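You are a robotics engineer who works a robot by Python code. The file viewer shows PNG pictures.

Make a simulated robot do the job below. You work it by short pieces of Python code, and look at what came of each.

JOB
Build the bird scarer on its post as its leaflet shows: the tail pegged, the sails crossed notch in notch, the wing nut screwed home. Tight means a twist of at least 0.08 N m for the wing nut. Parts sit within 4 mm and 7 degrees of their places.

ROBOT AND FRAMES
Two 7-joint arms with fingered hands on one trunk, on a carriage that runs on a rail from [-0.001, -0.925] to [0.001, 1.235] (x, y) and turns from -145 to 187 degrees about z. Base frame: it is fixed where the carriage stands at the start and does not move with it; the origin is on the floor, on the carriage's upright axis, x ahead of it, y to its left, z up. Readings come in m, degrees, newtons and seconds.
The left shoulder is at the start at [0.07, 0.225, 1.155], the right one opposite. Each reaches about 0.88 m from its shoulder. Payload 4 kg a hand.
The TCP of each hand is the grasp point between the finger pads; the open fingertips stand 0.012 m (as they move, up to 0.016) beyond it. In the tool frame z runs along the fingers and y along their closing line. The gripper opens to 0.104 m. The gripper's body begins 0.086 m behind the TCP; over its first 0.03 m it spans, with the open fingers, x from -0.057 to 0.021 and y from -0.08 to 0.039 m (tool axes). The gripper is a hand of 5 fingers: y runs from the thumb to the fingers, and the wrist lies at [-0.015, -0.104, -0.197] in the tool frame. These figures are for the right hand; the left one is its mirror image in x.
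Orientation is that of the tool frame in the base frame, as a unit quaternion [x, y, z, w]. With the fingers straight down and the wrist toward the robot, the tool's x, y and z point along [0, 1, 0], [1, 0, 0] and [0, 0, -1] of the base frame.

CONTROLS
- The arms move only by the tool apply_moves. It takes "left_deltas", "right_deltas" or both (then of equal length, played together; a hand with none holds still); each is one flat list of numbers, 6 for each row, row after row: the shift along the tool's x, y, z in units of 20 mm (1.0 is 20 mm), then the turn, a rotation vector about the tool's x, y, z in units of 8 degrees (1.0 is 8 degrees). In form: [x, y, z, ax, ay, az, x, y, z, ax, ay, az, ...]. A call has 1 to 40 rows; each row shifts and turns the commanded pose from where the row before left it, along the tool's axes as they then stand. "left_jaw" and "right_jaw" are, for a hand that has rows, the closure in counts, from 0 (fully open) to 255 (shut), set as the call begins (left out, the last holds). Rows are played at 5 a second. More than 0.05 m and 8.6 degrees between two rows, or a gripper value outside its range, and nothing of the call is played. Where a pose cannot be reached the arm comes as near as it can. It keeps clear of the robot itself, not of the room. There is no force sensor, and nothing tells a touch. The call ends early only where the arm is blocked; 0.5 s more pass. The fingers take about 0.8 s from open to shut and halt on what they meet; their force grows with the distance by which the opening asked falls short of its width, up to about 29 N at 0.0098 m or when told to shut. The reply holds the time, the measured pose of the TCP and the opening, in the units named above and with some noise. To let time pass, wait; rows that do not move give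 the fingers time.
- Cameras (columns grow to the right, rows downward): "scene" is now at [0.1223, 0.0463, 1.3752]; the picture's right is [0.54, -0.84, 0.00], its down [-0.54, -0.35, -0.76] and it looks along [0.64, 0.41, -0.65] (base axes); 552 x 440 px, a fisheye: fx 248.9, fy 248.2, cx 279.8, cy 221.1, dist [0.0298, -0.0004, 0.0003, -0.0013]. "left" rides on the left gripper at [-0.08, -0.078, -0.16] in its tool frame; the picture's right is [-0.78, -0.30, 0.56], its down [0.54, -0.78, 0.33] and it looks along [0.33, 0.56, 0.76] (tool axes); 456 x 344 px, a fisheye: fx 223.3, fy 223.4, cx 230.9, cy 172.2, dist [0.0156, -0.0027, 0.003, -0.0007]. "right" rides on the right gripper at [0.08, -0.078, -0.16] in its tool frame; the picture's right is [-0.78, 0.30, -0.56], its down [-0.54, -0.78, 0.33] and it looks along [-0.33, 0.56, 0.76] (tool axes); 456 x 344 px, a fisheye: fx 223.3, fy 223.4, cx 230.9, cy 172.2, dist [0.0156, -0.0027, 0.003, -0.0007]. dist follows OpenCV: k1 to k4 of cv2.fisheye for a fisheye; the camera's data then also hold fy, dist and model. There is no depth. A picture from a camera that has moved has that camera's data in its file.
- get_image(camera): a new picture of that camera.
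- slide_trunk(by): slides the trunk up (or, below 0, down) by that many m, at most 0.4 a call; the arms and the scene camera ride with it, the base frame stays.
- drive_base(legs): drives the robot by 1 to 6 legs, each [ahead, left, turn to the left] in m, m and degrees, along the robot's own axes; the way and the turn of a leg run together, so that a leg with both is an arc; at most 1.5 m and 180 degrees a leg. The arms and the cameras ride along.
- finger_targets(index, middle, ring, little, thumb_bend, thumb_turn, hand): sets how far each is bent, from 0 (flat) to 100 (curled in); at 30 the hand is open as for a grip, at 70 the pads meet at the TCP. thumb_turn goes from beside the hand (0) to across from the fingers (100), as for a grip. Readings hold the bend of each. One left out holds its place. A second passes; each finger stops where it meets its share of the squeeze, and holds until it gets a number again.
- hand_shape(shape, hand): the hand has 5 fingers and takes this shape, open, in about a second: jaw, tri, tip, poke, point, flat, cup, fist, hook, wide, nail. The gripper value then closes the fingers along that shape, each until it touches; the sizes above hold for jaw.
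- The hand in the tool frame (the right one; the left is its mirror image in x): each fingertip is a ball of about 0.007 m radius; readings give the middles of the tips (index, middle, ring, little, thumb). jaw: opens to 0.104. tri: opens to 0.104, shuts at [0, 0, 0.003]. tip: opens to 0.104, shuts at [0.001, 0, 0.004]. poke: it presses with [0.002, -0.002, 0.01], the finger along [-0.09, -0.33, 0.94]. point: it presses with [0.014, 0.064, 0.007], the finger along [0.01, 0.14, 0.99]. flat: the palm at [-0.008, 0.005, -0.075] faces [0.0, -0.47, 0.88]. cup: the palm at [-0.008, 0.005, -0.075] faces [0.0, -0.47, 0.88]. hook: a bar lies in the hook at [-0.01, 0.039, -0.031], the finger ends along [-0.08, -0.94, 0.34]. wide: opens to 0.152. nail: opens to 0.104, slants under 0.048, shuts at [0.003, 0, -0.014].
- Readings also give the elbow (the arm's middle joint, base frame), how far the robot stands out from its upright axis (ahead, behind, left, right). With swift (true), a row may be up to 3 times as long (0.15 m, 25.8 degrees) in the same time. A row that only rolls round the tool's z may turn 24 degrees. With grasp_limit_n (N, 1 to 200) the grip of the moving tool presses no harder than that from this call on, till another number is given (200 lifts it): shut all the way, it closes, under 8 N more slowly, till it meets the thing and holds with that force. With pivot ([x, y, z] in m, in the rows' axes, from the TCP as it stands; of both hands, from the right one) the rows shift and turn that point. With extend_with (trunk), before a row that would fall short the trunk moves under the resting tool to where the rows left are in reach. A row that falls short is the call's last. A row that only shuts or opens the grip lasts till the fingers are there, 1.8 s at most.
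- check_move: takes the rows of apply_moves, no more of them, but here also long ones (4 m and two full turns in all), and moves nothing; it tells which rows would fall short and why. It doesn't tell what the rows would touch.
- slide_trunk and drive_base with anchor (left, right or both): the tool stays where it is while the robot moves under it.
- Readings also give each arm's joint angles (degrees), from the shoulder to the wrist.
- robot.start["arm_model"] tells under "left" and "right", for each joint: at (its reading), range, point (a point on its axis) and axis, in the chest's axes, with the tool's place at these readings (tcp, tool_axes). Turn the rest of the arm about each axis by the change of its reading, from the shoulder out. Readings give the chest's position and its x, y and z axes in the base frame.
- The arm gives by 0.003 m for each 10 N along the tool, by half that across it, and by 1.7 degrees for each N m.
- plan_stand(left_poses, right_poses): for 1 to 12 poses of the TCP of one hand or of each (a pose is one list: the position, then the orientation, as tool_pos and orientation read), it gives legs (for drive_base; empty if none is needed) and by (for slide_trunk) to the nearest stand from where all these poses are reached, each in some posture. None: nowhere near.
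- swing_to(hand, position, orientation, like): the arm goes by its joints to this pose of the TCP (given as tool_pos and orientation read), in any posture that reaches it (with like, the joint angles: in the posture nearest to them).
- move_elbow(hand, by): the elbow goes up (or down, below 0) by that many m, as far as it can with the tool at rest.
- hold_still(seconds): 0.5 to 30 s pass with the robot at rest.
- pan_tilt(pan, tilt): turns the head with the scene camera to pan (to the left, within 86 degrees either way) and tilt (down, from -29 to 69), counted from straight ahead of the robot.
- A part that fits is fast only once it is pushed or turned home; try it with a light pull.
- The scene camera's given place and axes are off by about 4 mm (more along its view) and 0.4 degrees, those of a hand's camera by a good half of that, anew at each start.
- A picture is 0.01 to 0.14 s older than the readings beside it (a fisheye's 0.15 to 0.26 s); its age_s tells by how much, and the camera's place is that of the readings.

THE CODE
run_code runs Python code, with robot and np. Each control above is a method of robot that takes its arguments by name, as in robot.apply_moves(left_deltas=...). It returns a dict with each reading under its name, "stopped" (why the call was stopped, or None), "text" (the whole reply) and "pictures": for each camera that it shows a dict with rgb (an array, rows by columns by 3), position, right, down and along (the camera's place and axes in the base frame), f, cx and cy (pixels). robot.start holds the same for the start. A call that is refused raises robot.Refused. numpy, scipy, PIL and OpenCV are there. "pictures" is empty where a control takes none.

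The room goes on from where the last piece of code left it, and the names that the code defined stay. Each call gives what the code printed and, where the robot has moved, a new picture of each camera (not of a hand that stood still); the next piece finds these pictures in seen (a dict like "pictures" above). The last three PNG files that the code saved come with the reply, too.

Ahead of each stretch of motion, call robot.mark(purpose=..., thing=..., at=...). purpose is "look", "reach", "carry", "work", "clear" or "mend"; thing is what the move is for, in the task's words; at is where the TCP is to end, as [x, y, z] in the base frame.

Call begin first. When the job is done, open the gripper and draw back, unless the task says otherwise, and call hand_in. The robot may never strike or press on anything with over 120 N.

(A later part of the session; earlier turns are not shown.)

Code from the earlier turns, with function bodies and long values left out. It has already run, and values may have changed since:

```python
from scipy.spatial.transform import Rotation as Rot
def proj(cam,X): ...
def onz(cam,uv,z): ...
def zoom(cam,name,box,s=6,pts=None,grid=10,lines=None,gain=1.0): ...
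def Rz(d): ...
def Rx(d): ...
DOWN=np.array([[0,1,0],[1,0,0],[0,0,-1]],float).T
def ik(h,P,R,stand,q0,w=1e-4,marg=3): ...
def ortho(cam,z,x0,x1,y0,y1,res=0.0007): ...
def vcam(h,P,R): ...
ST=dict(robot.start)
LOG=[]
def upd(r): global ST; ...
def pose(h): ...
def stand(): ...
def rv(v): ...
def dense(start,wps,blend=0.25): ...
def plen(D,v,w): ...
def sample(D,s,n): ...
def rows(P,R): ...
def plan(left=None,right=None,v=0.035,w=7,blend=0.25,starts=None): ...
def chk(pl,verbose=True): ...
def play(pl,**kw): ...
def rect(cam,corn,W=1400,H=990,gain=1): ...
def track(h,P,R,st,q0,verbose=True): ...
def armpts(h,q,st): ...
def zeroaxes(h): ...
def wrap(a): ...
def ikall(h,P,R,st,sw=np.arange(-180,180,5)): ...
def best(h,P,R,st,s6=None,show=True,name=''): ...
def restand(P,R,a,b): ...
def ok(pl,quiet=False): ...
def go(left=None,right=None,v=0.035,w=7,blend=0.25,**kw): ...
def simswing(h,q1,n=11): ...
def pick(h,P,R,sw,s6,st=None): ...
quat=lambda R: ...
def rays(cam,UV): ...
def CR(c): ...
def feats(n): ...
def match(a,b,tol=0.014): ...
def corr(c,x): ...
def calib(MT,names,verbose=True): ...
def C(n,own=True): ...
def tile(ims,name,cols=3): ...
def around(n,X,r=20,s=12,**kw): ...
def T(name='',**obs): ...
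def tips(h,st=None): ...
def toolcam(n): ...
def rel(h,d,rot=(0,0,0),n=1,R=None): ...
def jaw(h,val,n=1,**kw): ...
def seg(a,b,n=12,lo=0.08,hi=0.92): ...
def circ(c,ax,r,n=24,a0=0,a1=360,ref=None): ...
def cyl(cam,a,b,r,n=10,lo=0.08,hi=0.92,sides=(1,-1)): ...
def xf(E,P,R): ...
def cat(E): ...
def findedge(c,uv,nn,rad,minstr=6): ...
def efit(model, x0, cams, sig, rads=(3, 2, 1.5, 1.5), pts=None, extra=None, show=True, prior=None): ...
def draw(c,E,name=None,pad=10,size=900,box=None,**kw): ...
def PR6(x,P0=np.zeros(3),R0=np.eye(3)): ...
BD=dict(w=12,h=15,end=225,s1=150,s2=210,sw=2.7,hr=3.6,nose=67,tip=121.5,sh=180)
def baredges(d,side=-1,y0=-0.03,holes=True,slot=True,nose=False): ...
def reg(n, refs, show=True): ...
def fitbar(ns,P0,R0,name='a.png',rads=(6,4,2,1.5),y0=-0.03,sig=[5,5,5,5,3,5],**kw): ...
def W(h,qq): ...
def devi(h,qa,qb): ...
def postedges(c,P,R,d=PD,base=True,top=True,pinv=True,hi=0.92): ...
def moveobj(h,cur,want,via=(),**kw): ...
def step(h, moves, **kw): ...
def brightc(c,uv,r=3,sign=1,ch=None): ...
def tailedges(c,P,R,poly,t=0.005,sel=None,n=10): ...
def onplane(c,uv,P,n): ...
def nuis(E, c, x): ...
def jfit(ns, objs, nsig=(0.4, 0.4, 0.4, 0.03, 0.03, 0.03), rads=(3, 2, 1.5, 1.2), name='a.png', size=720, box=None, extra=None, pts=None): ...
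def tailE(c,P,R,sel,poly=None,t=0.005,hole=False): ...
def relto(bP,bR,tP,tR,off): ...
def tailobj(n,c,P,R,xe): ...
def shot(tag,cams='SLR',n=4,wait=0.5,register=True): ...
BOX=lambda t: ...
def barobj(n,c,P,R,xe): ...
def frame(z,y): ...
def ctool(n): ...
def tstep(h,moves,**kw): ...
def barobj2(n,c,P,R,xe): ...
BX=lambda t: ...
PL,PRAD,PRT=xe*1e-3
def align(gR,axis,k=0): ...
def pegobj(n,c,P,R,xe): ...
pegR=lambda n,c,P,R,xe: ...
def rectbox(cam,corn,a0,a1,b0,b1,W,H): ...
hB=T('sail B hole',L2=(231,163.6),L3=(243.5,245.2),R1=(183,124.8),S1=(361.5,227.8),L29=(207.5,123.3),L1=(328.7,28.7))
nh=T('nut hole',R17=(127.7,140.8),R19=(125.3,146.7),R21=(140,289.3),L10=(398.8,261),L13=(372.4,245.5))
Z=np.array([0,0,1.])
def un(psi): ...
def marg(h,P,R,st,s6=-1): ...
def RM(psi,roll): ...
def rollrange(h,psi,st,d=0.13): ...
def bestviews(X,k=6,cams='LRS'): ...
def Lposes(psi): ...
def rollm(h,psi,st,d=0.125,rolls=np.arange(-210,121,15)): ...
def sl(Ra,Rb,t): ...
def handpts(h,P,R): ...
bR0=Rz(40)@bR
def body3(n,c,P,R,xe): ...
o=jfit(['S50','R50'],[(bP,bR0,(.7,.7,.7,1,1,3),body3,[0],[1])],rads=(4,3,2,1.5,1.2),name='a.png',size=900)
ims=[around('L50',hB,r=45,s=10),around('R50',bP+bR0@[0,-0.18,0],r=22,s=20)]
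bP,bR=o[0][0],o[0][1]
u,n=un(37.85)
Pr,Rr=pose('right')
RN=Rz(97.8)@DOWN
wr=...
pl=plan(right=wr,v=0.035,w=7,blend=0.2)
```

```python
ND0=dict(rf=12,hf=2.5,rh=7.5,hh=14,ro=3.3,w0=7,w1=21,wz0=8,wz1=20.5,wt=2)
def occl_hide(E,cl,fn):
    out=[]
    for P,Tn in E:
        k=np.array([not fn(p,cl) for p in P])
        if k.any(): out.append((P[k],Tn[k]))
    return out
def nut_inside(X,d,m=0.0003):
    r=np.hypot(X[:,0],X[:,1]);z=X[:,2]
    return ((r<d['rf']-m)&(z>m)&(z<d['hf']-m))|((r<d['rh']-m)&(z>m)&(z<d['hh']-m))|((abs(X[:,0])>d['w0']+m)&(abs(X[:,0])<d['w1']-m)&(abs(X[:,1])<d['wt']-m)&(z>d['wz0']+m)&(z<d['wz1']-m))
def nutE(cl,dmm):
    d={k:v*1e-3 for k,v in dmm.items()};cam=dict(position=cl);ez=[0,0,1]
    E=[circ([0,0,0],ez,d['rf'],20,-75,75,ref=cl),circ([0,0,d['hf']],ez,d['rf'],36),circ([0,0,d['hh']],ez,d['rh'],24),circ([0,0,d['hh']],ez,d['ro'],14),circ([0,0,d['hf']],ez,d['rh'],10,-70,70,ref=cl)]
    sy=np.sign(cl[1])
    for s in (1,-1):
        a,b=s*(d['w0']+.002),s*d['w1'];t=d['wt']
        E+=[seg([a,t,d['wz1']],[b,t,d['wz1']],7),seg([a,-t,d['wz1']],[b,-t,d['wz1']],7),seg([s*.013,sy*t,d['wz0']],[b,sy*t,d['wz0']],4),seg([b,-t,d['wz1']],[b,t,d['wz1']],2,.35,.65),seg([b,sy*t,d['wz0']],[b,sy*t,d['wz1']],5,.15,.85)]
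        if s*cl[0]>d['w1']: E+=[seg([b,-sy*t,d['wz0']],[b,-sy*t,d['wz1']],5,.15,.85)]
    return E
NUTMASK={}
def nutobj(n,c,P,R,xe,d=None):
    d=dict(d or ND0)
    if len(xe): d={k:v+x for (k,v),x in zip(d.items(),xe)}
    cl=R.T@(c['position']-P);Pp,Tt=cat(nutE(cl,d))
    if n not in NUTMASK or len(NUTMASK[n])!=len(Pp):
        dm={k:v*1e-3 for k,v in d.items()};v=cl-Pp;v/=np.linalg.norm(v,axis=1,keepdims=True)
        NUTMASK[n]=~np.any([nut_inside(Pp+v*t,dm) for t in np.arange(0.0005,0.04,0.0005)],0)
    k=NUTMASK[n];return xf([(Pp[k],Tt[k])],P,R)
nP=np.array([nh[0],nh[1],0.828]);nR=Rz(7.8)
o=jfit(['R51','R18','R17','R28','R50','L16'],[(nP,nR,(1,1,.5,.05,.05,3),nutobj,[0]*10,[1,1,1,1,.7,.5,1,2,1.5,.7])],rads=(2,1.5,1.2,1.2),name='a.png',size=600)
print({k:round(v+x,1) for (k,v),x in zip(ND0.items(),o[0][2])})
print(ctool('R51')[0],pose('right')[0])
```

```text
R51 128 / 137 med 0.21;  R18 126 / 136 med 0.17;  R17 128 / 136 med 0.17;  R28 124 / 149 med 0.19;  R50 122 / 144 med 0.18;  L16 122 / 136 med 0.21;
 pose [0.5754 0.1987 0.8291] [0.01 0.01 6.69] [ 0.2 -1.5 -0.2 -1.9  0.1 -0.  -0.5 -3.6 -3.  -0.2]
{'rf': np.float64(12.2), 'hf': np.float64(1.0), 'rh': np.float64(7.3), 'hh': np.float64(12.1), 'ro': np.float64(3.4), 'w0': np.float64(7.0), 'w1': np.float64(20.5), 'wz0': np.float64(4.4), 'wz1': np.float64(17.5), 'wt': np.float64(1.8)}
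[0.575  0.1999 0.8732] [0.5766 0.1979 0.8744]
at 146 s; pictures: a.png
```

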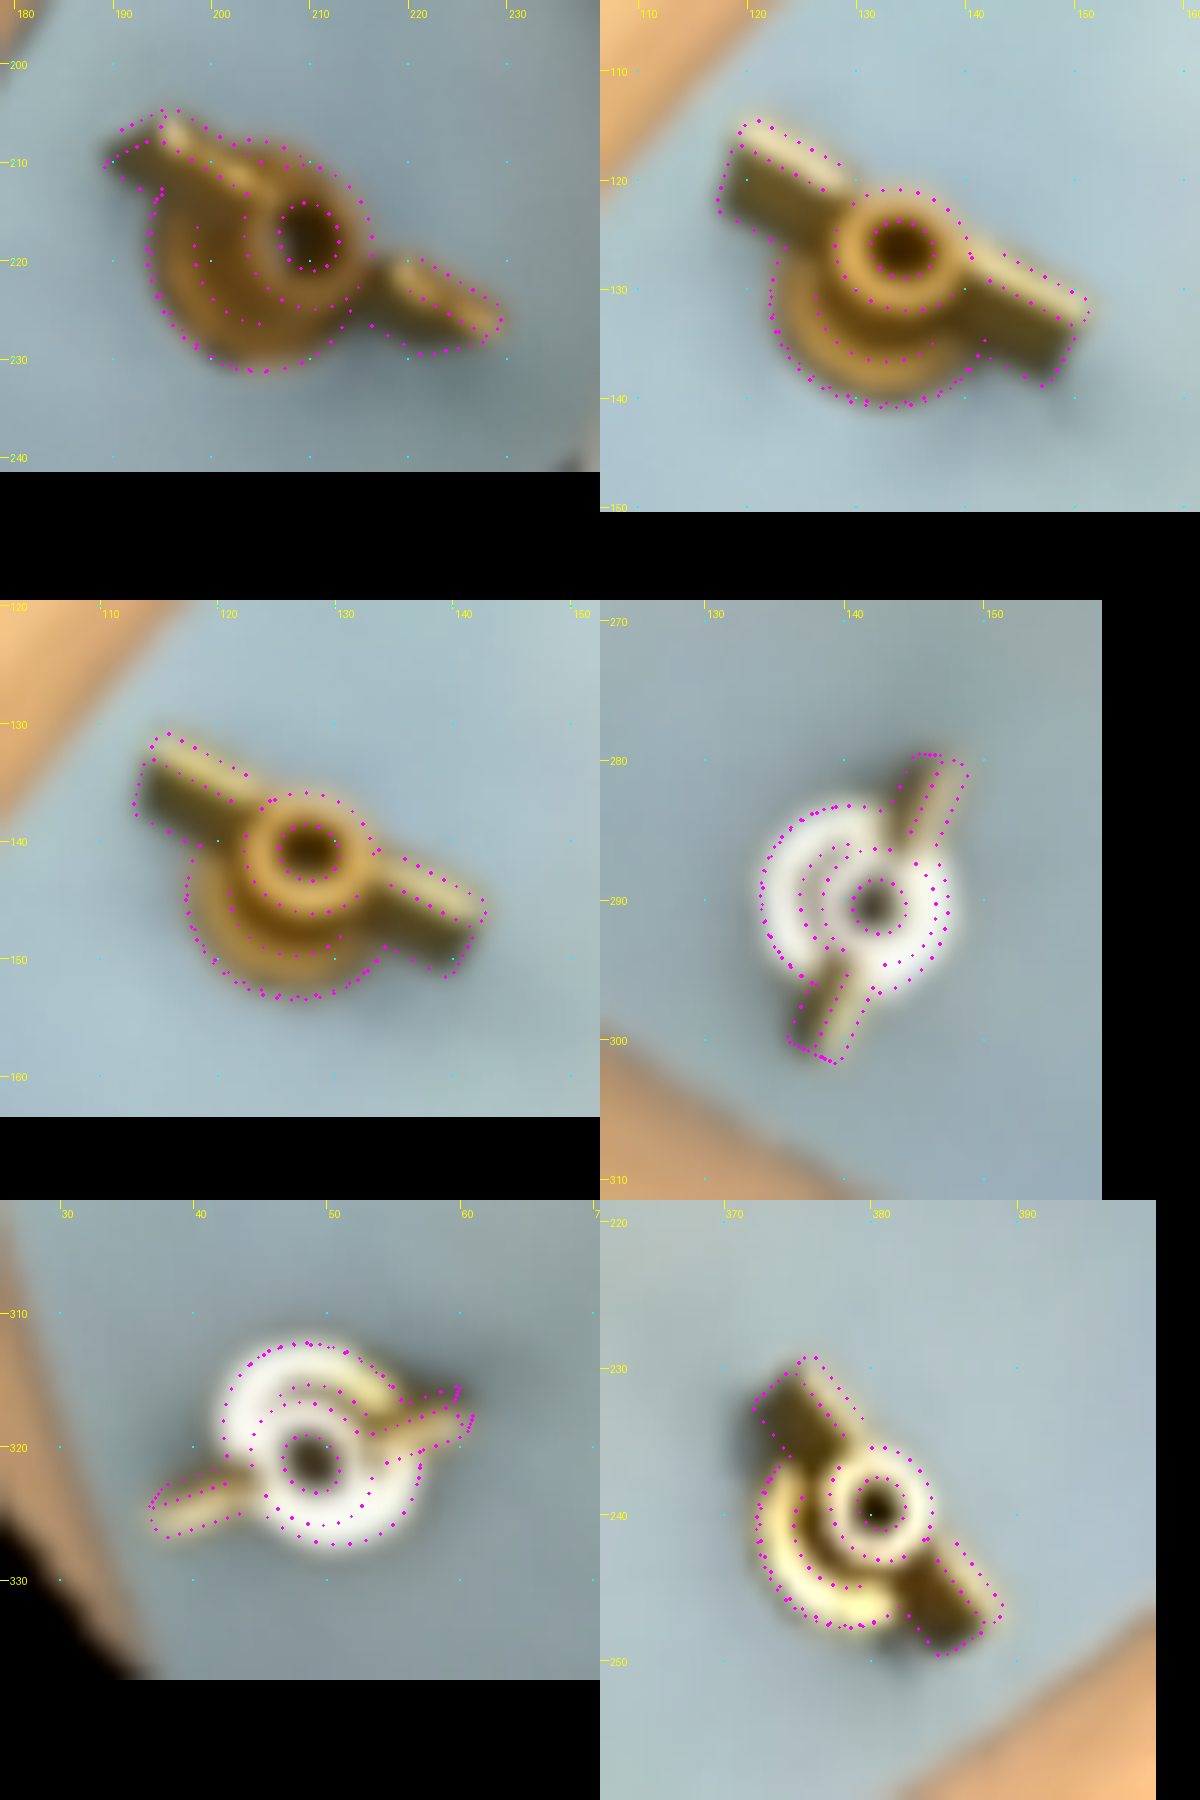

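```python
seen_=set()
for r in LOG:
    for h in ('left','right'):
        if h+'_fingertips' in r:
            k=(h,r[h+'_shape'],round(r[h+'_gripper_width'],3))
            if k not in seen_:
                seen_.add(k);f=np.array(r[h+'_fingertips'])*1000;print(r['t'],k,f[0].round(1),f[1].round(1),f[4].round(1))
ND={k:float(v+x) for (k,v),x in zip(ND0.items(),o[0][2])};nP,nR=o[0][0],o[0][1]
Pt,Rt=ctool('R51');print('nut in tool',Rt.T@(nP-Pt)*1000,Rot.from_matrix(Rt@(Rz(96.7)@DOWN).T).as_rotvec(degrees=True))
# fingertips as seen
tp=np.array(ST['right_fingertips'])[[0,1,4]]@Rt.T+Pt
tile([around('R51',t,r=14,s=20,pts=[t]) for t in tp]+[around('S51',t,r=8,s=35,pts=[t]) for t in tp],'a.png',3)
```

```text
3.4 ('left', 'jaw', 0.104) [-5.6 57.9  3. ] [10.7 58.3  4.2] [ -0.3 -58.8   2.2]
3.4 ('right', 'jaw', 0.104) [ 6.  57.6  2.9] [-10.8  59.6   3.7] [  0.1 -59.6   3.2]
22.7 ('left', 'jaw', 0.069) [-5.6 41.2  3.6] [10.5 40.9  3.8] [ -0.1 -41.8   3.1]
26.3 ('left', 'jaw', 0.015) [-9.5 12.7  4. ] [10.7 12.2  4.2] [ -0.8 -19.    3.1]
30.7 ('left', 'jaw', 0.014) [-5.9 13.   3.5] [10.7 12.2  4.2] [  1.  -18.9   2.9]
45.7 ('left', 'jaw', 0.013) [-5.9 13.2  4.1] [10.3 13.4  4.3] [ -0.1 -19.2   2.7]
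52.8 ('right', 'jaw', 0.043) [ 6.1 28.   3.8] [-11.3  29.3   3.1] [  0.4 -28.2   1.9]
56.7 ('right', 'jaw', 0.001) [4.9 6.  3.6] [-9.4  5.9  2.6] [ 0.7 -8.6  3.8]
62.2 ('right', 'jaw', 0.0) [7.3 6.6 4.1] [-11.7   4.8   3.8] [ 1.6 -7.8  1.9]
77.4 ('left', 'jaw', 0.055) [-6.6 34.6  3.9] [10.9 34.9  4.2] [ -0.1 -34.9   2.6]
81.6 ('left', 'tri', 0.103) [-8.5 57.1  2.9] [ 7.8 58.3  4.7] [  0.8 -59.1   1.9]
83.7 ('left', 'tri', 0.023) [-7.6 19.7  4.5] [ 8.3 19.6  4.8] [ -0.3 -20.    2.8]
87.3 ('left', 'tri', 0.0) [-6.9 -0.4  3.8] [9.1 5.6 3.2] [ 1.1 -2.9  1.7]
88.9 ('left', 'fingers', 0.004) [-4.3 -8.6 -0.9] [10.  -5.4 -2. ] [  3.9 -25.7   2.2]
90.1 ('left', 'fingers', 0.005) [-4.3 -8.6 -0.9] [10.  -5.4 -2. ] [  3.9 -26.1   3.1]
91.5 ('left', 'tip', 0.097) [-1.9 56.3  4.5] [  7.9  -4.4 -46.9] [  0.1 -57.1   2.4]
93.3 ('left', 'tip', 0.022) [-0.4 17.   4.1] [  7.9  -4.4 -46.9] [  0.1 -18.8   3.3]
93.8 ('left', 'tip', 0.021) [ 0.  18.7  4.2] [  7.9  -4.4 -46.9] [  0.1 -18.8   3.3]
98.0 ('left', 'tip', 0.003) [-2.8  2.4  1.8] [  8.9  -4.1 -52.5] [ 1.1 -5.1  0.7]
98.5 ('left', 'tip', 0.0) [-1.9  2.7  3.8] [  8.9  -3.5 -48.7] [ 0.9 -5.4  3.4]
103.6 ('left', 'tip', 0.005) [-0.9  8.1  2.8] [  8.9  -3.4 -50.9] [ -0.1 -10.8   3.9]
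113.8 ('left', 'tip', 0.004) [-0.9  8.1  2.8] [  9.1  -3.3 -51.3] [ -1.4 -12.2   2.6]
123.3 ('left', 'tip', 0.014) [-1.2 15.4  3.8] [  8.9  -4.  -46.4] [ -0.5 -16.1   3.9]
133.8 ('right', 'jaw', 0.008) [ 5.6 10.9  3.7] [-11.1  11.5   4.1] [ -1.  -13.7   3.5]
138.0 ('right', 'jaw', 0.032) [ 6.1 24.1  4.3] [-10.5  23.9   3.6] [  0.5 -25.6   3.3]
138.9 ('right', 'tri', 0.097) [ 8.8 56.7  2.5] [-9.9 58.4  3.8] [ -0.5 -59.3   2. ]
139.6 ('right', 'tri', 0.098) [ 8.7 57.4  2.5] [-9.9 58.4  3.8] [ -0.5 -59.3   2. ]
nut in tool [-0.1964 -1.3171 44.0536] [ 0.1542 -0.0999  1.3211]
at 146 s; pictures: a.png
```

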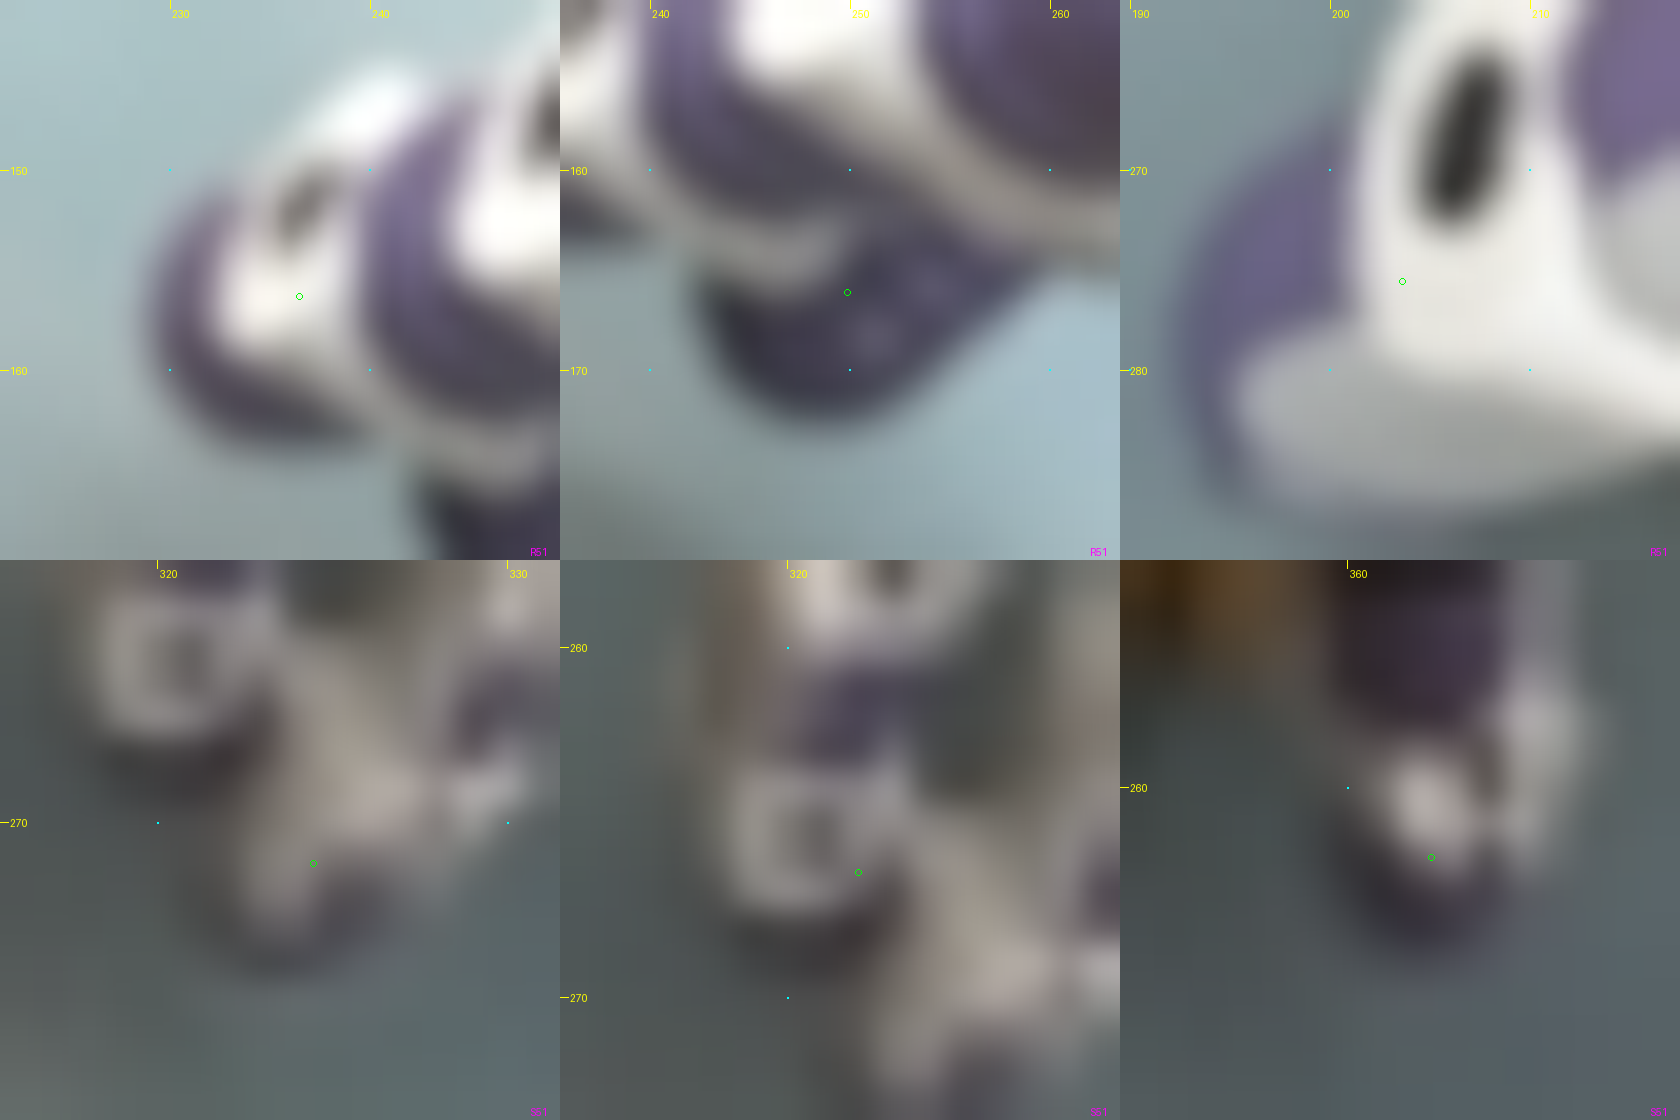

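```python
tstep('right',[([0.1,-1.0,14],[0,0,1.3],2),([0,0,11],[0,0,0],2),([0,0,6.3],[0,0,0],2)],right_jaw=185)
shot('52',cams='SR')
print(ST['right_fingertips'])
Pt,Rt=ctool('R52');print('nut in tool',Rt.T@(nP-Pt)*1000,Rot.from_matrix(Rt@(Rz(96.7)@DOWN).T).as_rotvec(degrees=True))
tp=np.array(ST['right_fingertips'])[[0,1,4]]@Rt.T+Pt;print(tp)
NUTMASK.pop('R52',None)
tile([draw(C('R52'),nutobj('R52',C('R52'),nP,nR,[],ND),pad=25,size=800,pts=tp),around('S52',nP,r=20,s=20,pts=tp)],'a.png',2)
```

```text
right moved mm [ -1.3  -1.3 -31.4] at [0.5753 0.1966 0.843 ] w 0.0272 t 149.8
S52 1184 [-0.82  0.13  0.6   0.03 -0.02 -0.07] [0.3  0.15 0.23 0.01 0.01 0.01]
R52 258 [-1.19 -1.47  3.57 -0.03 -0.04  0.03] [0.52 0.49 0.45 0.04 0.02 0.03]
[[0.0085, 0.0218, 0.0043], [-0.0093, 0.0211, 0.0039], [-0.025, -0.0069, -0.0551], [-0.0375, -0.0082, -0.0613], [0.0, -0.0208, 0.0025]]
nut in tool [-0.3183 -1.7363 12.7843] [ 0.2286 -0.1208 -0.0136]
[[0.5639 0.221  0.8377]
 [0.5817 0.2224 0.8381]
 [0.5773 0.1797 0.8393]]
at 150 s; pictures: scene, right, a.png
```

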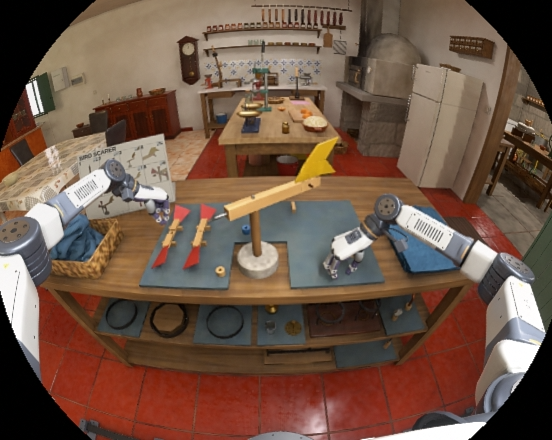

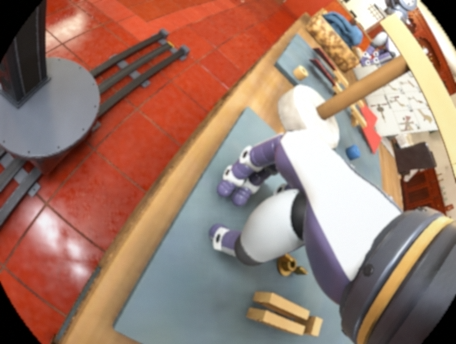

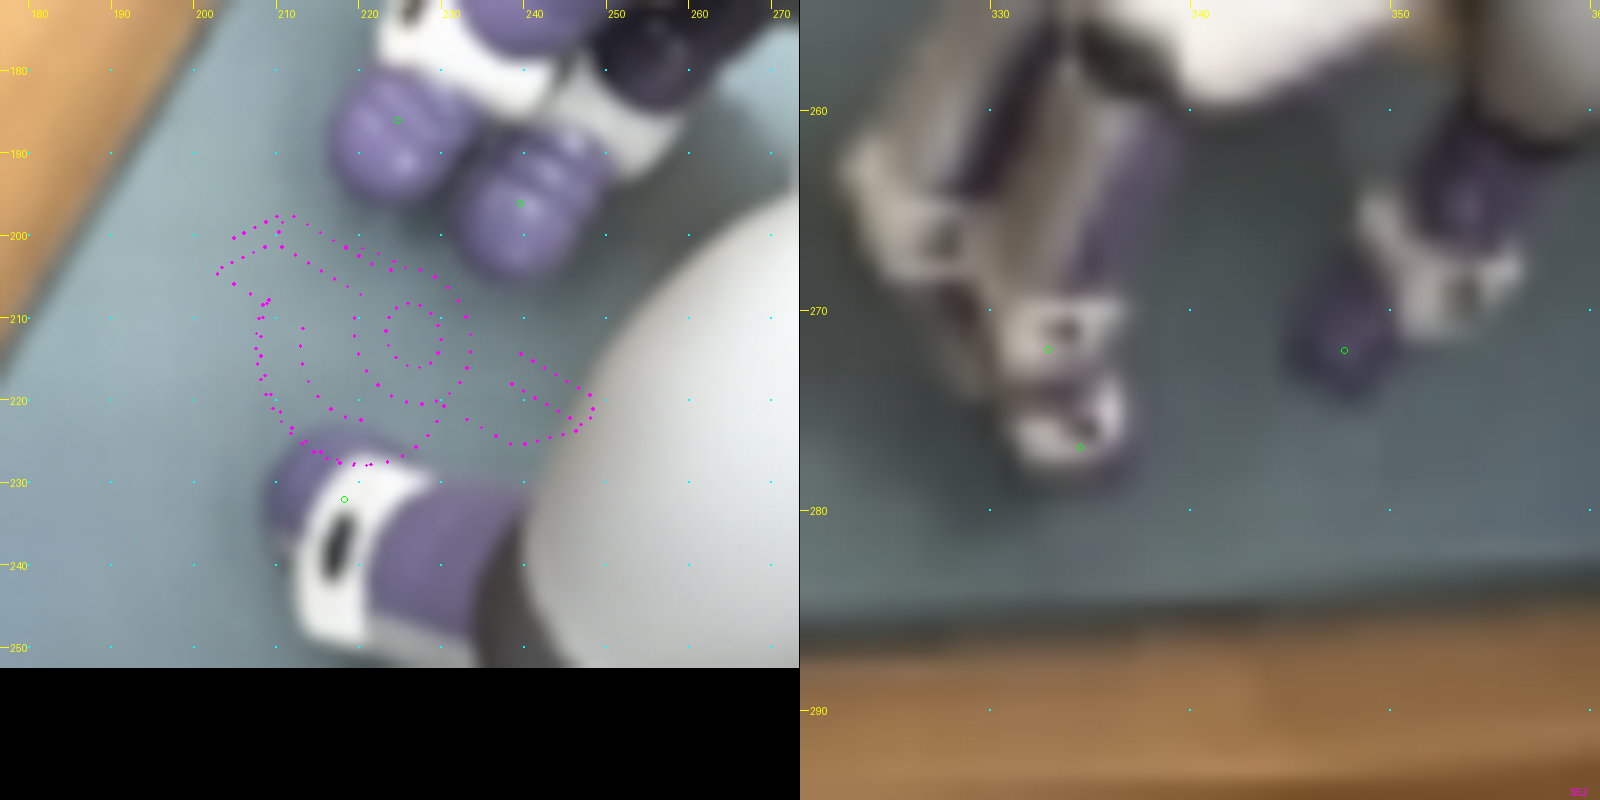

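```python
X=onz(C('R52'),(287,265),0.836);print(X)
tile([zoom(C('R52'),None,(255,235,325,305),12),around('S52',X,r=25,s=16.8)],'a.png',2)
for r in LOG[-4:]: print(r['t'],r['right_tool_pos'],r['right_gripper_width'],r['right_bend'],r['right_fingertips'])
```

```text
[0.6674 0.1928 0.836 ]
138.9 [0.5766, 0.1979, 0.8744] 0.0969 [31.0, 30.0, 93.0, 93.0, 34.0, 100.0] [[0.0088, 0.0567, 0.0025], [-0.0099, 0.0584, 0.0038], [-0.0246, -0.0074, -0.0526], [-0.0353, -0.0096, -0.0566], [-0.0005, -0.0593, 0.002]]
139.6 [0.5766, 0.1979, 0.8744] 0.0977 [30.0, 30.0, 95.0, 96.0, 34.0, 97.0] [[0.0087, 0.0574, 0.0025], [-0.0099, 0.0584, 0.0038], [-0.0257, -0.0069, -0.0563], [-0.0363, -0.0096, -0.0612], [-0.0005, -0.0593, 0.002]]
149.8 [0.5753, 0.1966, 0.843] 0.0272 [61.0, 62.0, 96.0, 97.0, 61.0, 100.0] [[0.0082, 0.0193, 0.0032], [-0.0095, 0.019, 0.0021], [-0.0248, -0.0072, -0.0567], [-0.0373, -0.0077, -0.0635], [0.0016, -0.0139, 0.0009]]
150.3 [0.5761, 0.1979, 0.8441] 0.0271 [59.0, 59.0, 95.0, 96.0, 60.0, 100.0] [[0.0085, 0.0218, 0.0043], [-0.0093, 0.0211, 0.0039], [-0.025, -0.0069, -0.0551], [-0.0375, -0.0082, -0.0613], [0.0, -0.0208, 0.0025]]
at 150 s; pictures: a.png
```

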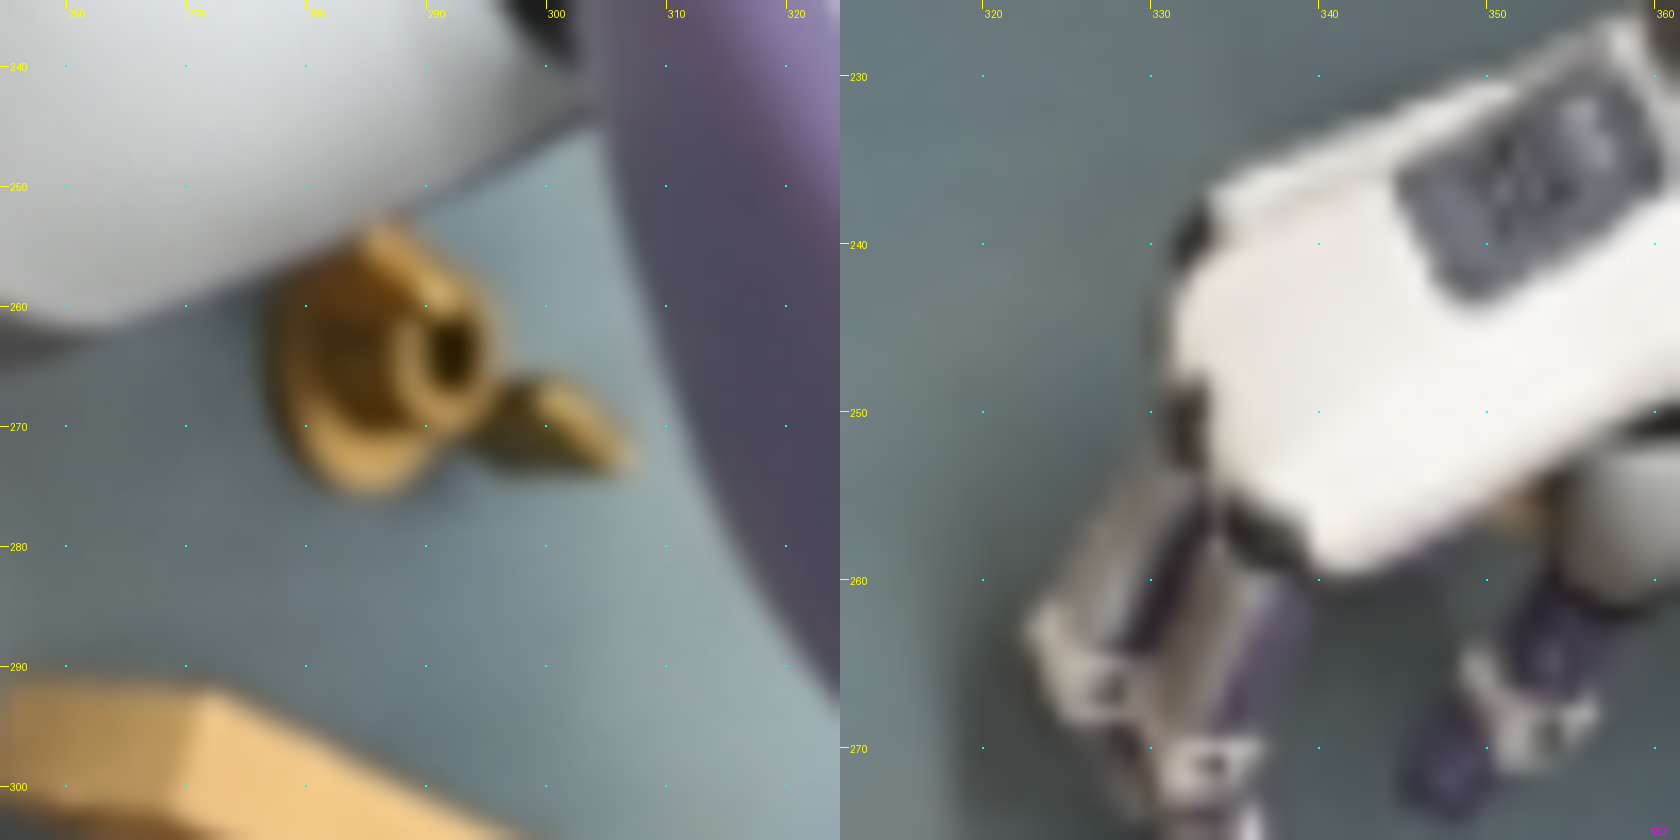

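```python
NUTMASK.clear()
ht=onz(C('R52'),(291.7,263.7),0.8412);wt_=onz(C('R52'),(306,273.3),0.8466);print(ht,wt_,np.degrees(np.arctan2(*(wt_-ht)[:2][::-1])))
a0=np.degrees(np.arctan2(*(wt_-ht)[:2][::-1]))
def nutm(n,c,P,R,xe):
    E=nutobj(n,c,P,R,[],ND);Pp,Tt=E[0]
    if n+'m' not in NUTMASK:
        uv=proj(c,Pp);NUTMASK[n+'m']=uv[:,1]>257+(278-uv[:,0])*0.45+1.5
    k=NUTMASK[n+'m'];return [(Pp[k],Tt[k])]
o=jfit(['R52'],[(np.array([ht[0],ht[1],0.8291]),Rz(a0),(2,2,.1,.05,.05,5),nutm)],rads=(2,1.5,1.2),name=None)
nP,nR=o[0][0],o[0][1]
ts=np.array([0.675,0.145,0.845])
tile([draw(C('R52'),nutm('R52',C('R52'),nP,nR,[]),size=600),around('R52',ts,r=45,s=6.6),around('R51',ts,r=45,s=6.6),around('S50',ts,r=20,s=15),around('R50',ts,r=35,s=8.5),around('R49',ts,r=35,s=8.5)],'a.png',3)
```

```text
[0.6684 0.1945 0.8412] [0.6887 0.1917 0.8466] -7.8282299947945
  R52 100 / 109 med 0.2;
 pose [0.6691 0.1949 0.8291] [ 0.   -0.   -5.92] []
at 150 s; pictures: a.png
```

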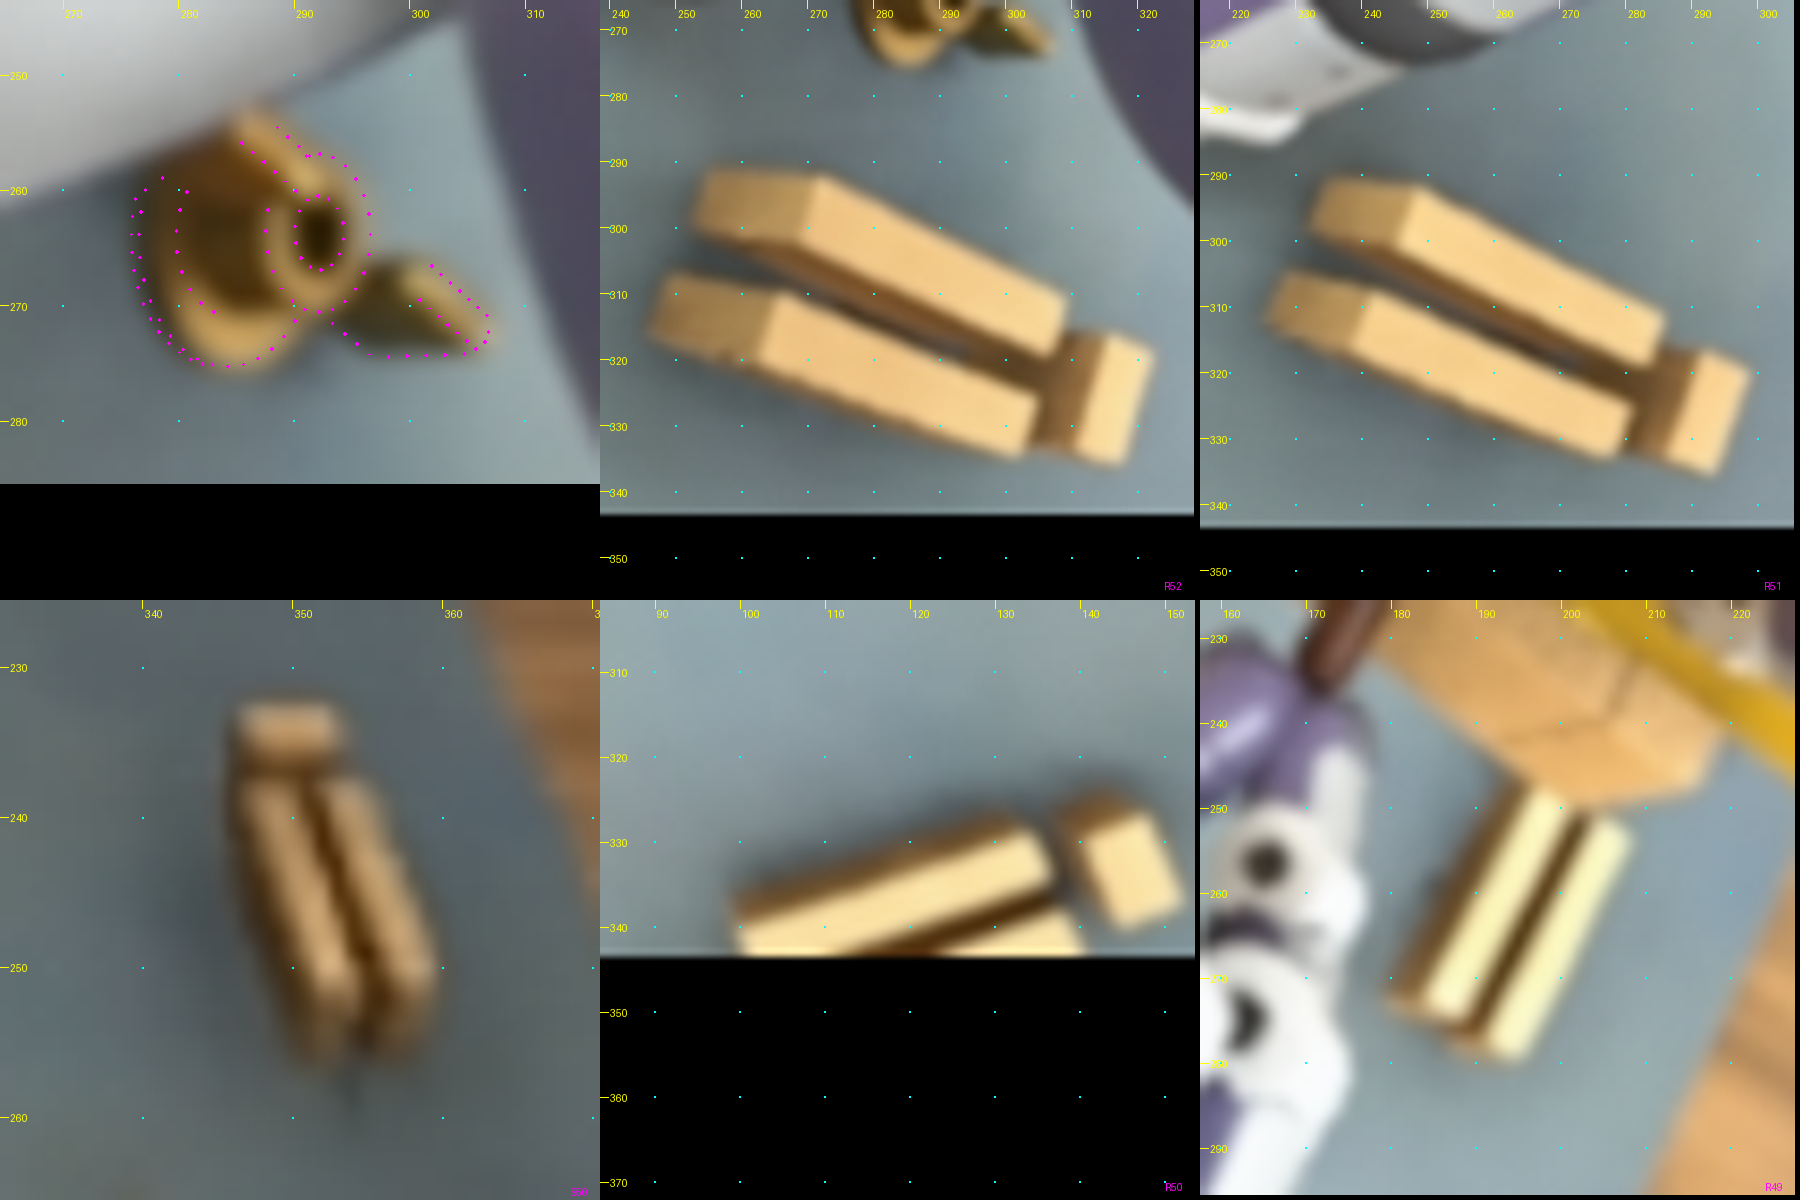

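```python
T('stand corner near',R52=(272,292),R49=(184,273.3))
T('stand corner far',R52=(309.5,310),R50=(133,328.3))
nP,nR=o[0][0],o[0][1]
RN=Rz(90-5.9)@DOWN
Pr,Rr=pose('right');off=Pr-ctool('R52')[0];print(off)
wr=[(Pr+Z*0.022,Rr),(np.array([nP[0],nP[1],0.866])+off,RN)]
pl=plan(right=wr,v=0.025,w=6,blend=0.15);ok(pl);print(np.round(pl['right'][0],3))
best('right',[nP[0],nP[1],0.842],RN,stand(),-1)
```

```text
stand corner near [0.6414 0.1536 0.8545] [[-0.0, -0.1], [0.2, -0.0]]
stand corner far [0.7013 0.1544 0.8544] [[-0.0, -0.1], [0.1, 0.1]]
[ 0.0012 -0.0024  0.0022]
right 7 rows ok
[[0.576 0.198 0.844]
 [0.576 0.198 0.852]
 [0.584 0.197 0.865]
 [0.605 0.196 0.867]
 [0.625 0.195 0.867]
 [0.646 0.194 0.868]
 [0.662 0.193 0.868]
 [0.67  0.192 0.868]]
right  margin 32 sw 55 [ 58.  35. -43.  58.  88. -83. -68.] elbow [0.36 0.02 1.01] sw range -15 125
at 150 s; pictures: scene
```

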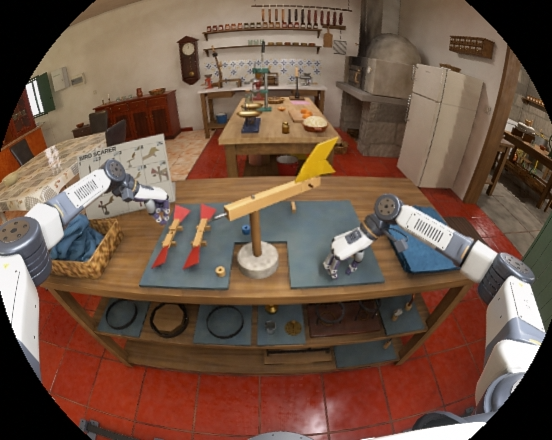

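```python
Pt,Rt=ctool('R52')
X=T('thumb joint dot',R52=(217.6,237.6),S52=(353.8,269.3));print(Rt.T@(X-Pt)*1000)
# outer outline of the thumb in the hand picture, taken in the plane x=0 of the tool
for uv in [(212.5,247),(220,250.5),(234,255),(244,264),(260,267)]:
    print(uv,np.round(Rt.T@(onplane(C('R52'),uv,Pt,Rt[:,0])-Pt)*1000,1),np.round(Rt.T@(onplane(C('R52'),uv,Pt+Rt[:,0]*0.007,Rt[:,0])-Pt)*1000,1))
L_=[Pt+np.array([[x,-0.041,-0.0125] for x in (-0.03,0.03)])@Rt.T,Pt+np.array([[0,-0.041,-0.0125],[0,-0.06,-0.0125]])@Rt.T,Pt+np.array([[0,-0.041,-0.0125],[0,-0.041,0.013]])@Rt.T]
tile([zoom(C('R52'),None,(195,200,285,290),9,lines=L_),zoom(C('S52'),None,(330,240,380,290),16,lines=L_)],'a.png',2)
```

```text
thumb joint dot [0.57   0.1675 0.8587] [[-0.0, -0.0], [-0.0, -0.0]]
[  8.6569 -31.9746 -16.883 ]
(212.5, 247) [ -0.  -34.5   3.3] [  7.  -38.4 -10.9]
(220, 250.5) [ -0.  -38.3 -10.7] [  7.  -41.9 -23.6]
(234, 255) [ -0.  -42.7 -31.5] [  7.  -45.9 -42.6]
(244, 264) [  0.  -49.4 -45.6] [  7.  -52.  -55.5]
(260, 267) [  0.  -51.4 -61.3] [  7.  -53.9 -69.7]
at 150 s; pictures: a.png
```

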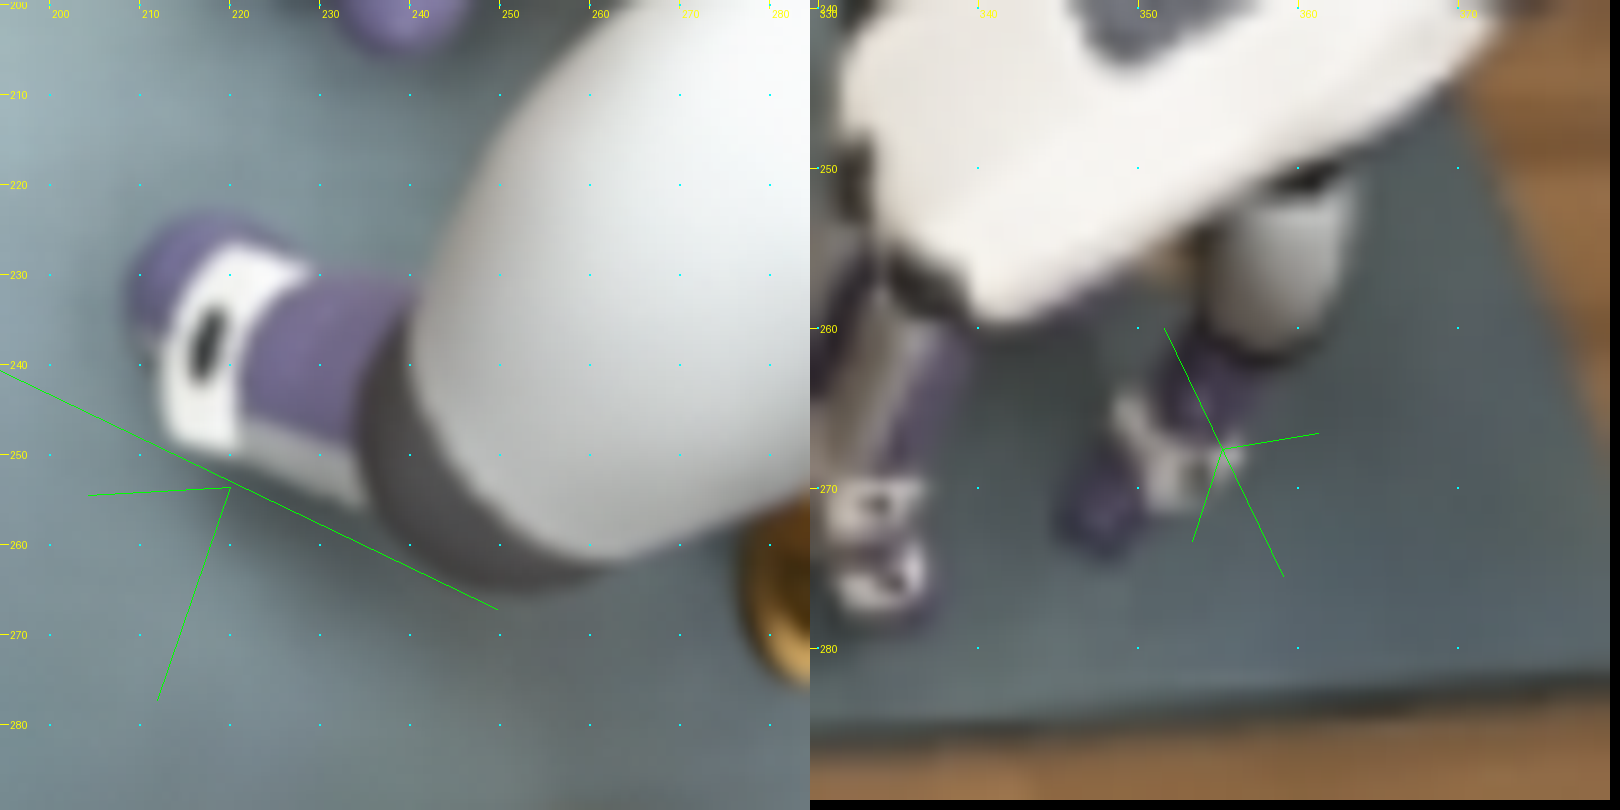

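```python
robot.mark(purpose="mend",thing="wing nut (it slid away; reach for it again)",at=[0.669,0.195,0.843])
play(pl,right_jaw=197)
print(ST['right_fingertips'],ST['t'])
shot('53',cams='SR')
print(ST['right_fingertips'],ST['t'])
NUTMASK.clear()
tile([draw(C('R53'),nutobj('R53',C('R53'),nP,nR,[],ND),pad=25,size=800),around('S53',nP,r=20,s=20,pts=[nP])],'a.png',2)
```

```text
right at [0.6695 0.1929 0.867 ] err mm [-0.8  0.4 -1.2] deg [-0.  -0.1 -0.1] w 0.0226 q [ 71.  42. -69.  59. 108. -73. -68.]
[[0.009, 0.0186, 0.0038], [-0.009, 0.0191, 0.0045], [-0.025, -0.0069, -0.0551], [-0.0364, -0.0084, -0.0625], [-0.0005, -0.0203, 0.0027]] 152.1
S53 1171 [-1.47  0.36  0.1   0.04  0.01 -0.06] [0.31 0.16 0.26 0.01 0.01 0.01]
R53 244 [-0.99 -0.51  0.33 -0.06  0.01  0.13] [0.45 0.49 0.38 0.04 0.02 0.02]
[[0.009, 0.0186, 0.0038], [-0.009, 0.0191, 0.0045], [-0.025, -0.0069, -0.0551], [-0.0364, -0.0084, -0.0625], [-0.0005, -0.0203, 0.0027]] 152.6
at 153 s; pictures: scene, right, a.png
```

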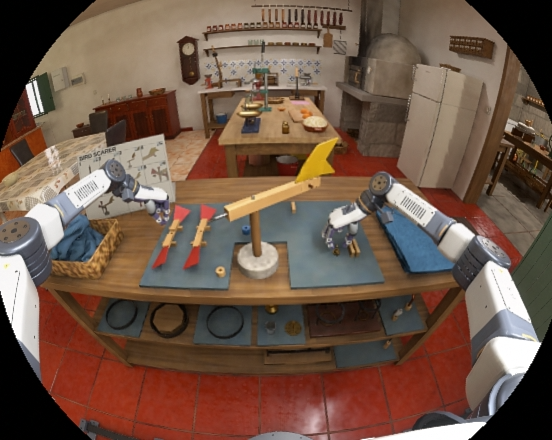

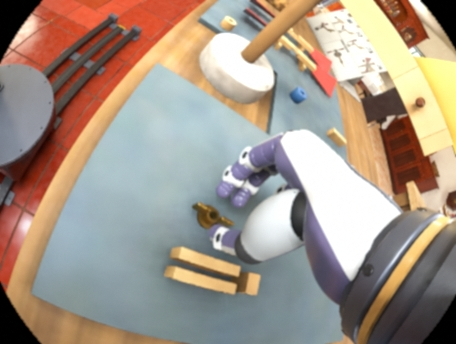

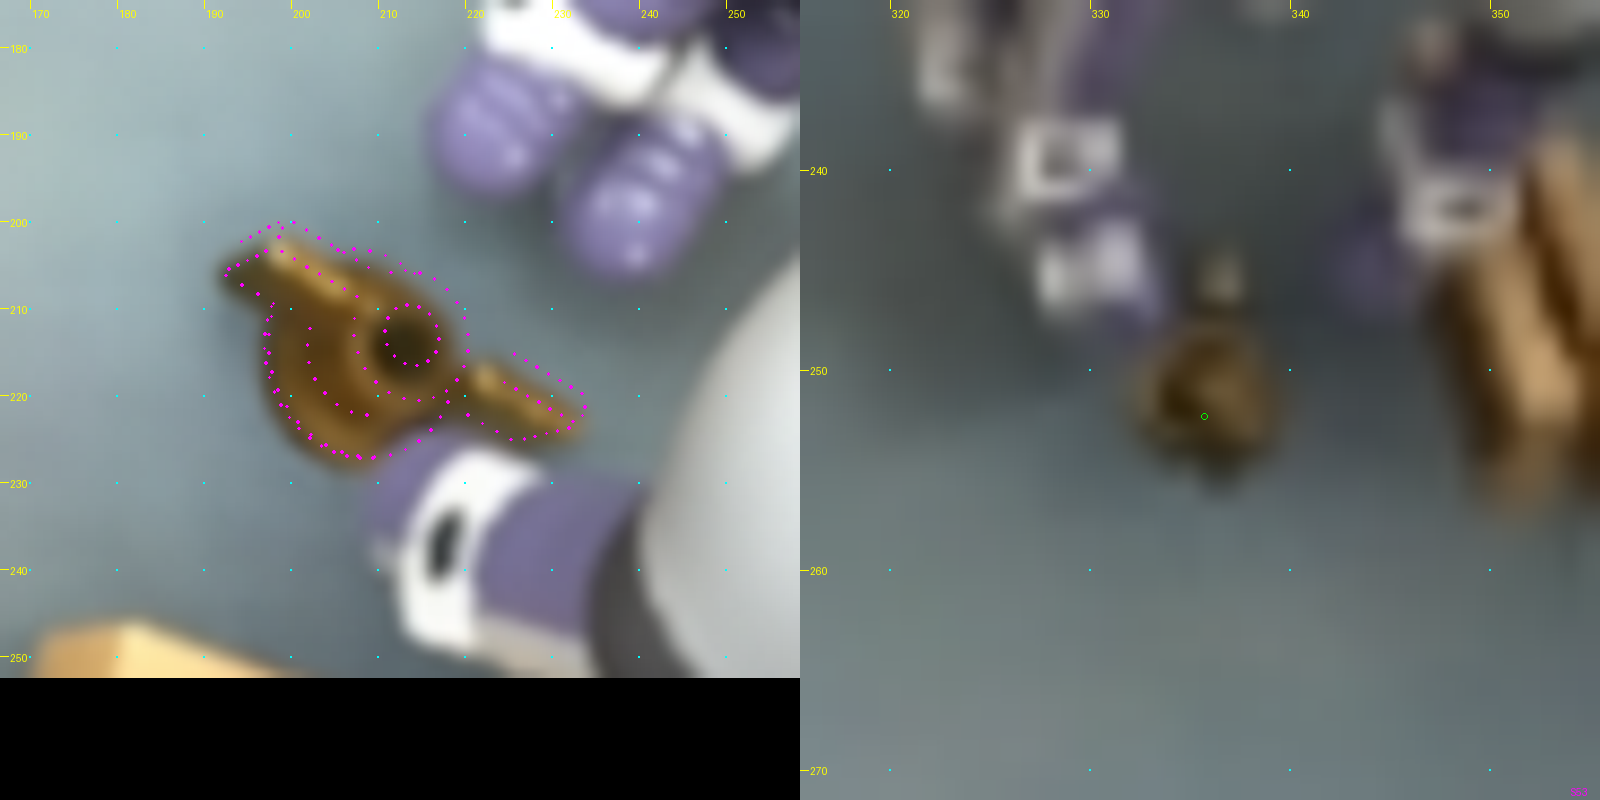

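```python
def nutm2(n,c,P,R,xe):
    if n=='R52': return nutm(n,c,P,R,xe)
    E=nutobj(n,c,P,R,[],ND);Pp,Tt=E[0]
    if n+'m' not in NUTMASK:
        uv=proj(c,Pp);NUTMASK[n+'m']=np.linalg.norm(uv-[218,233],axis=1)>11.5
    k=NUTMASK[n+'m'];return [(Pp[k],Tt[k])]
o=jfit(['R53'],[(nP,nR,(2,2,.2,.05,.05,5),nutm2)],rads=(2.5,1.5,1.2),name='a.png')
nP,nR=o[0][0],o[0][1]
Pt,Rt=ctool('R53');print('nut in tool',Rt.T@(nP-Pt)*1000,np.round(Rot.from_matrix(Rt.T@nR@Rz(90)@DOWN).as_rotvec(degrees=True),1),Pt)
```

```text
R53 115 / 127 med 0.2;
 pose [0.6687 0.1931 0.8291] [-0.   -0.   -6.65] []
nut in tool [ 0.4028  0.4585 36.8326] [-0.1  0.2  0.8] [0.6689 0.1926 0.866 ]
at 153 s; pictures: a.png
```

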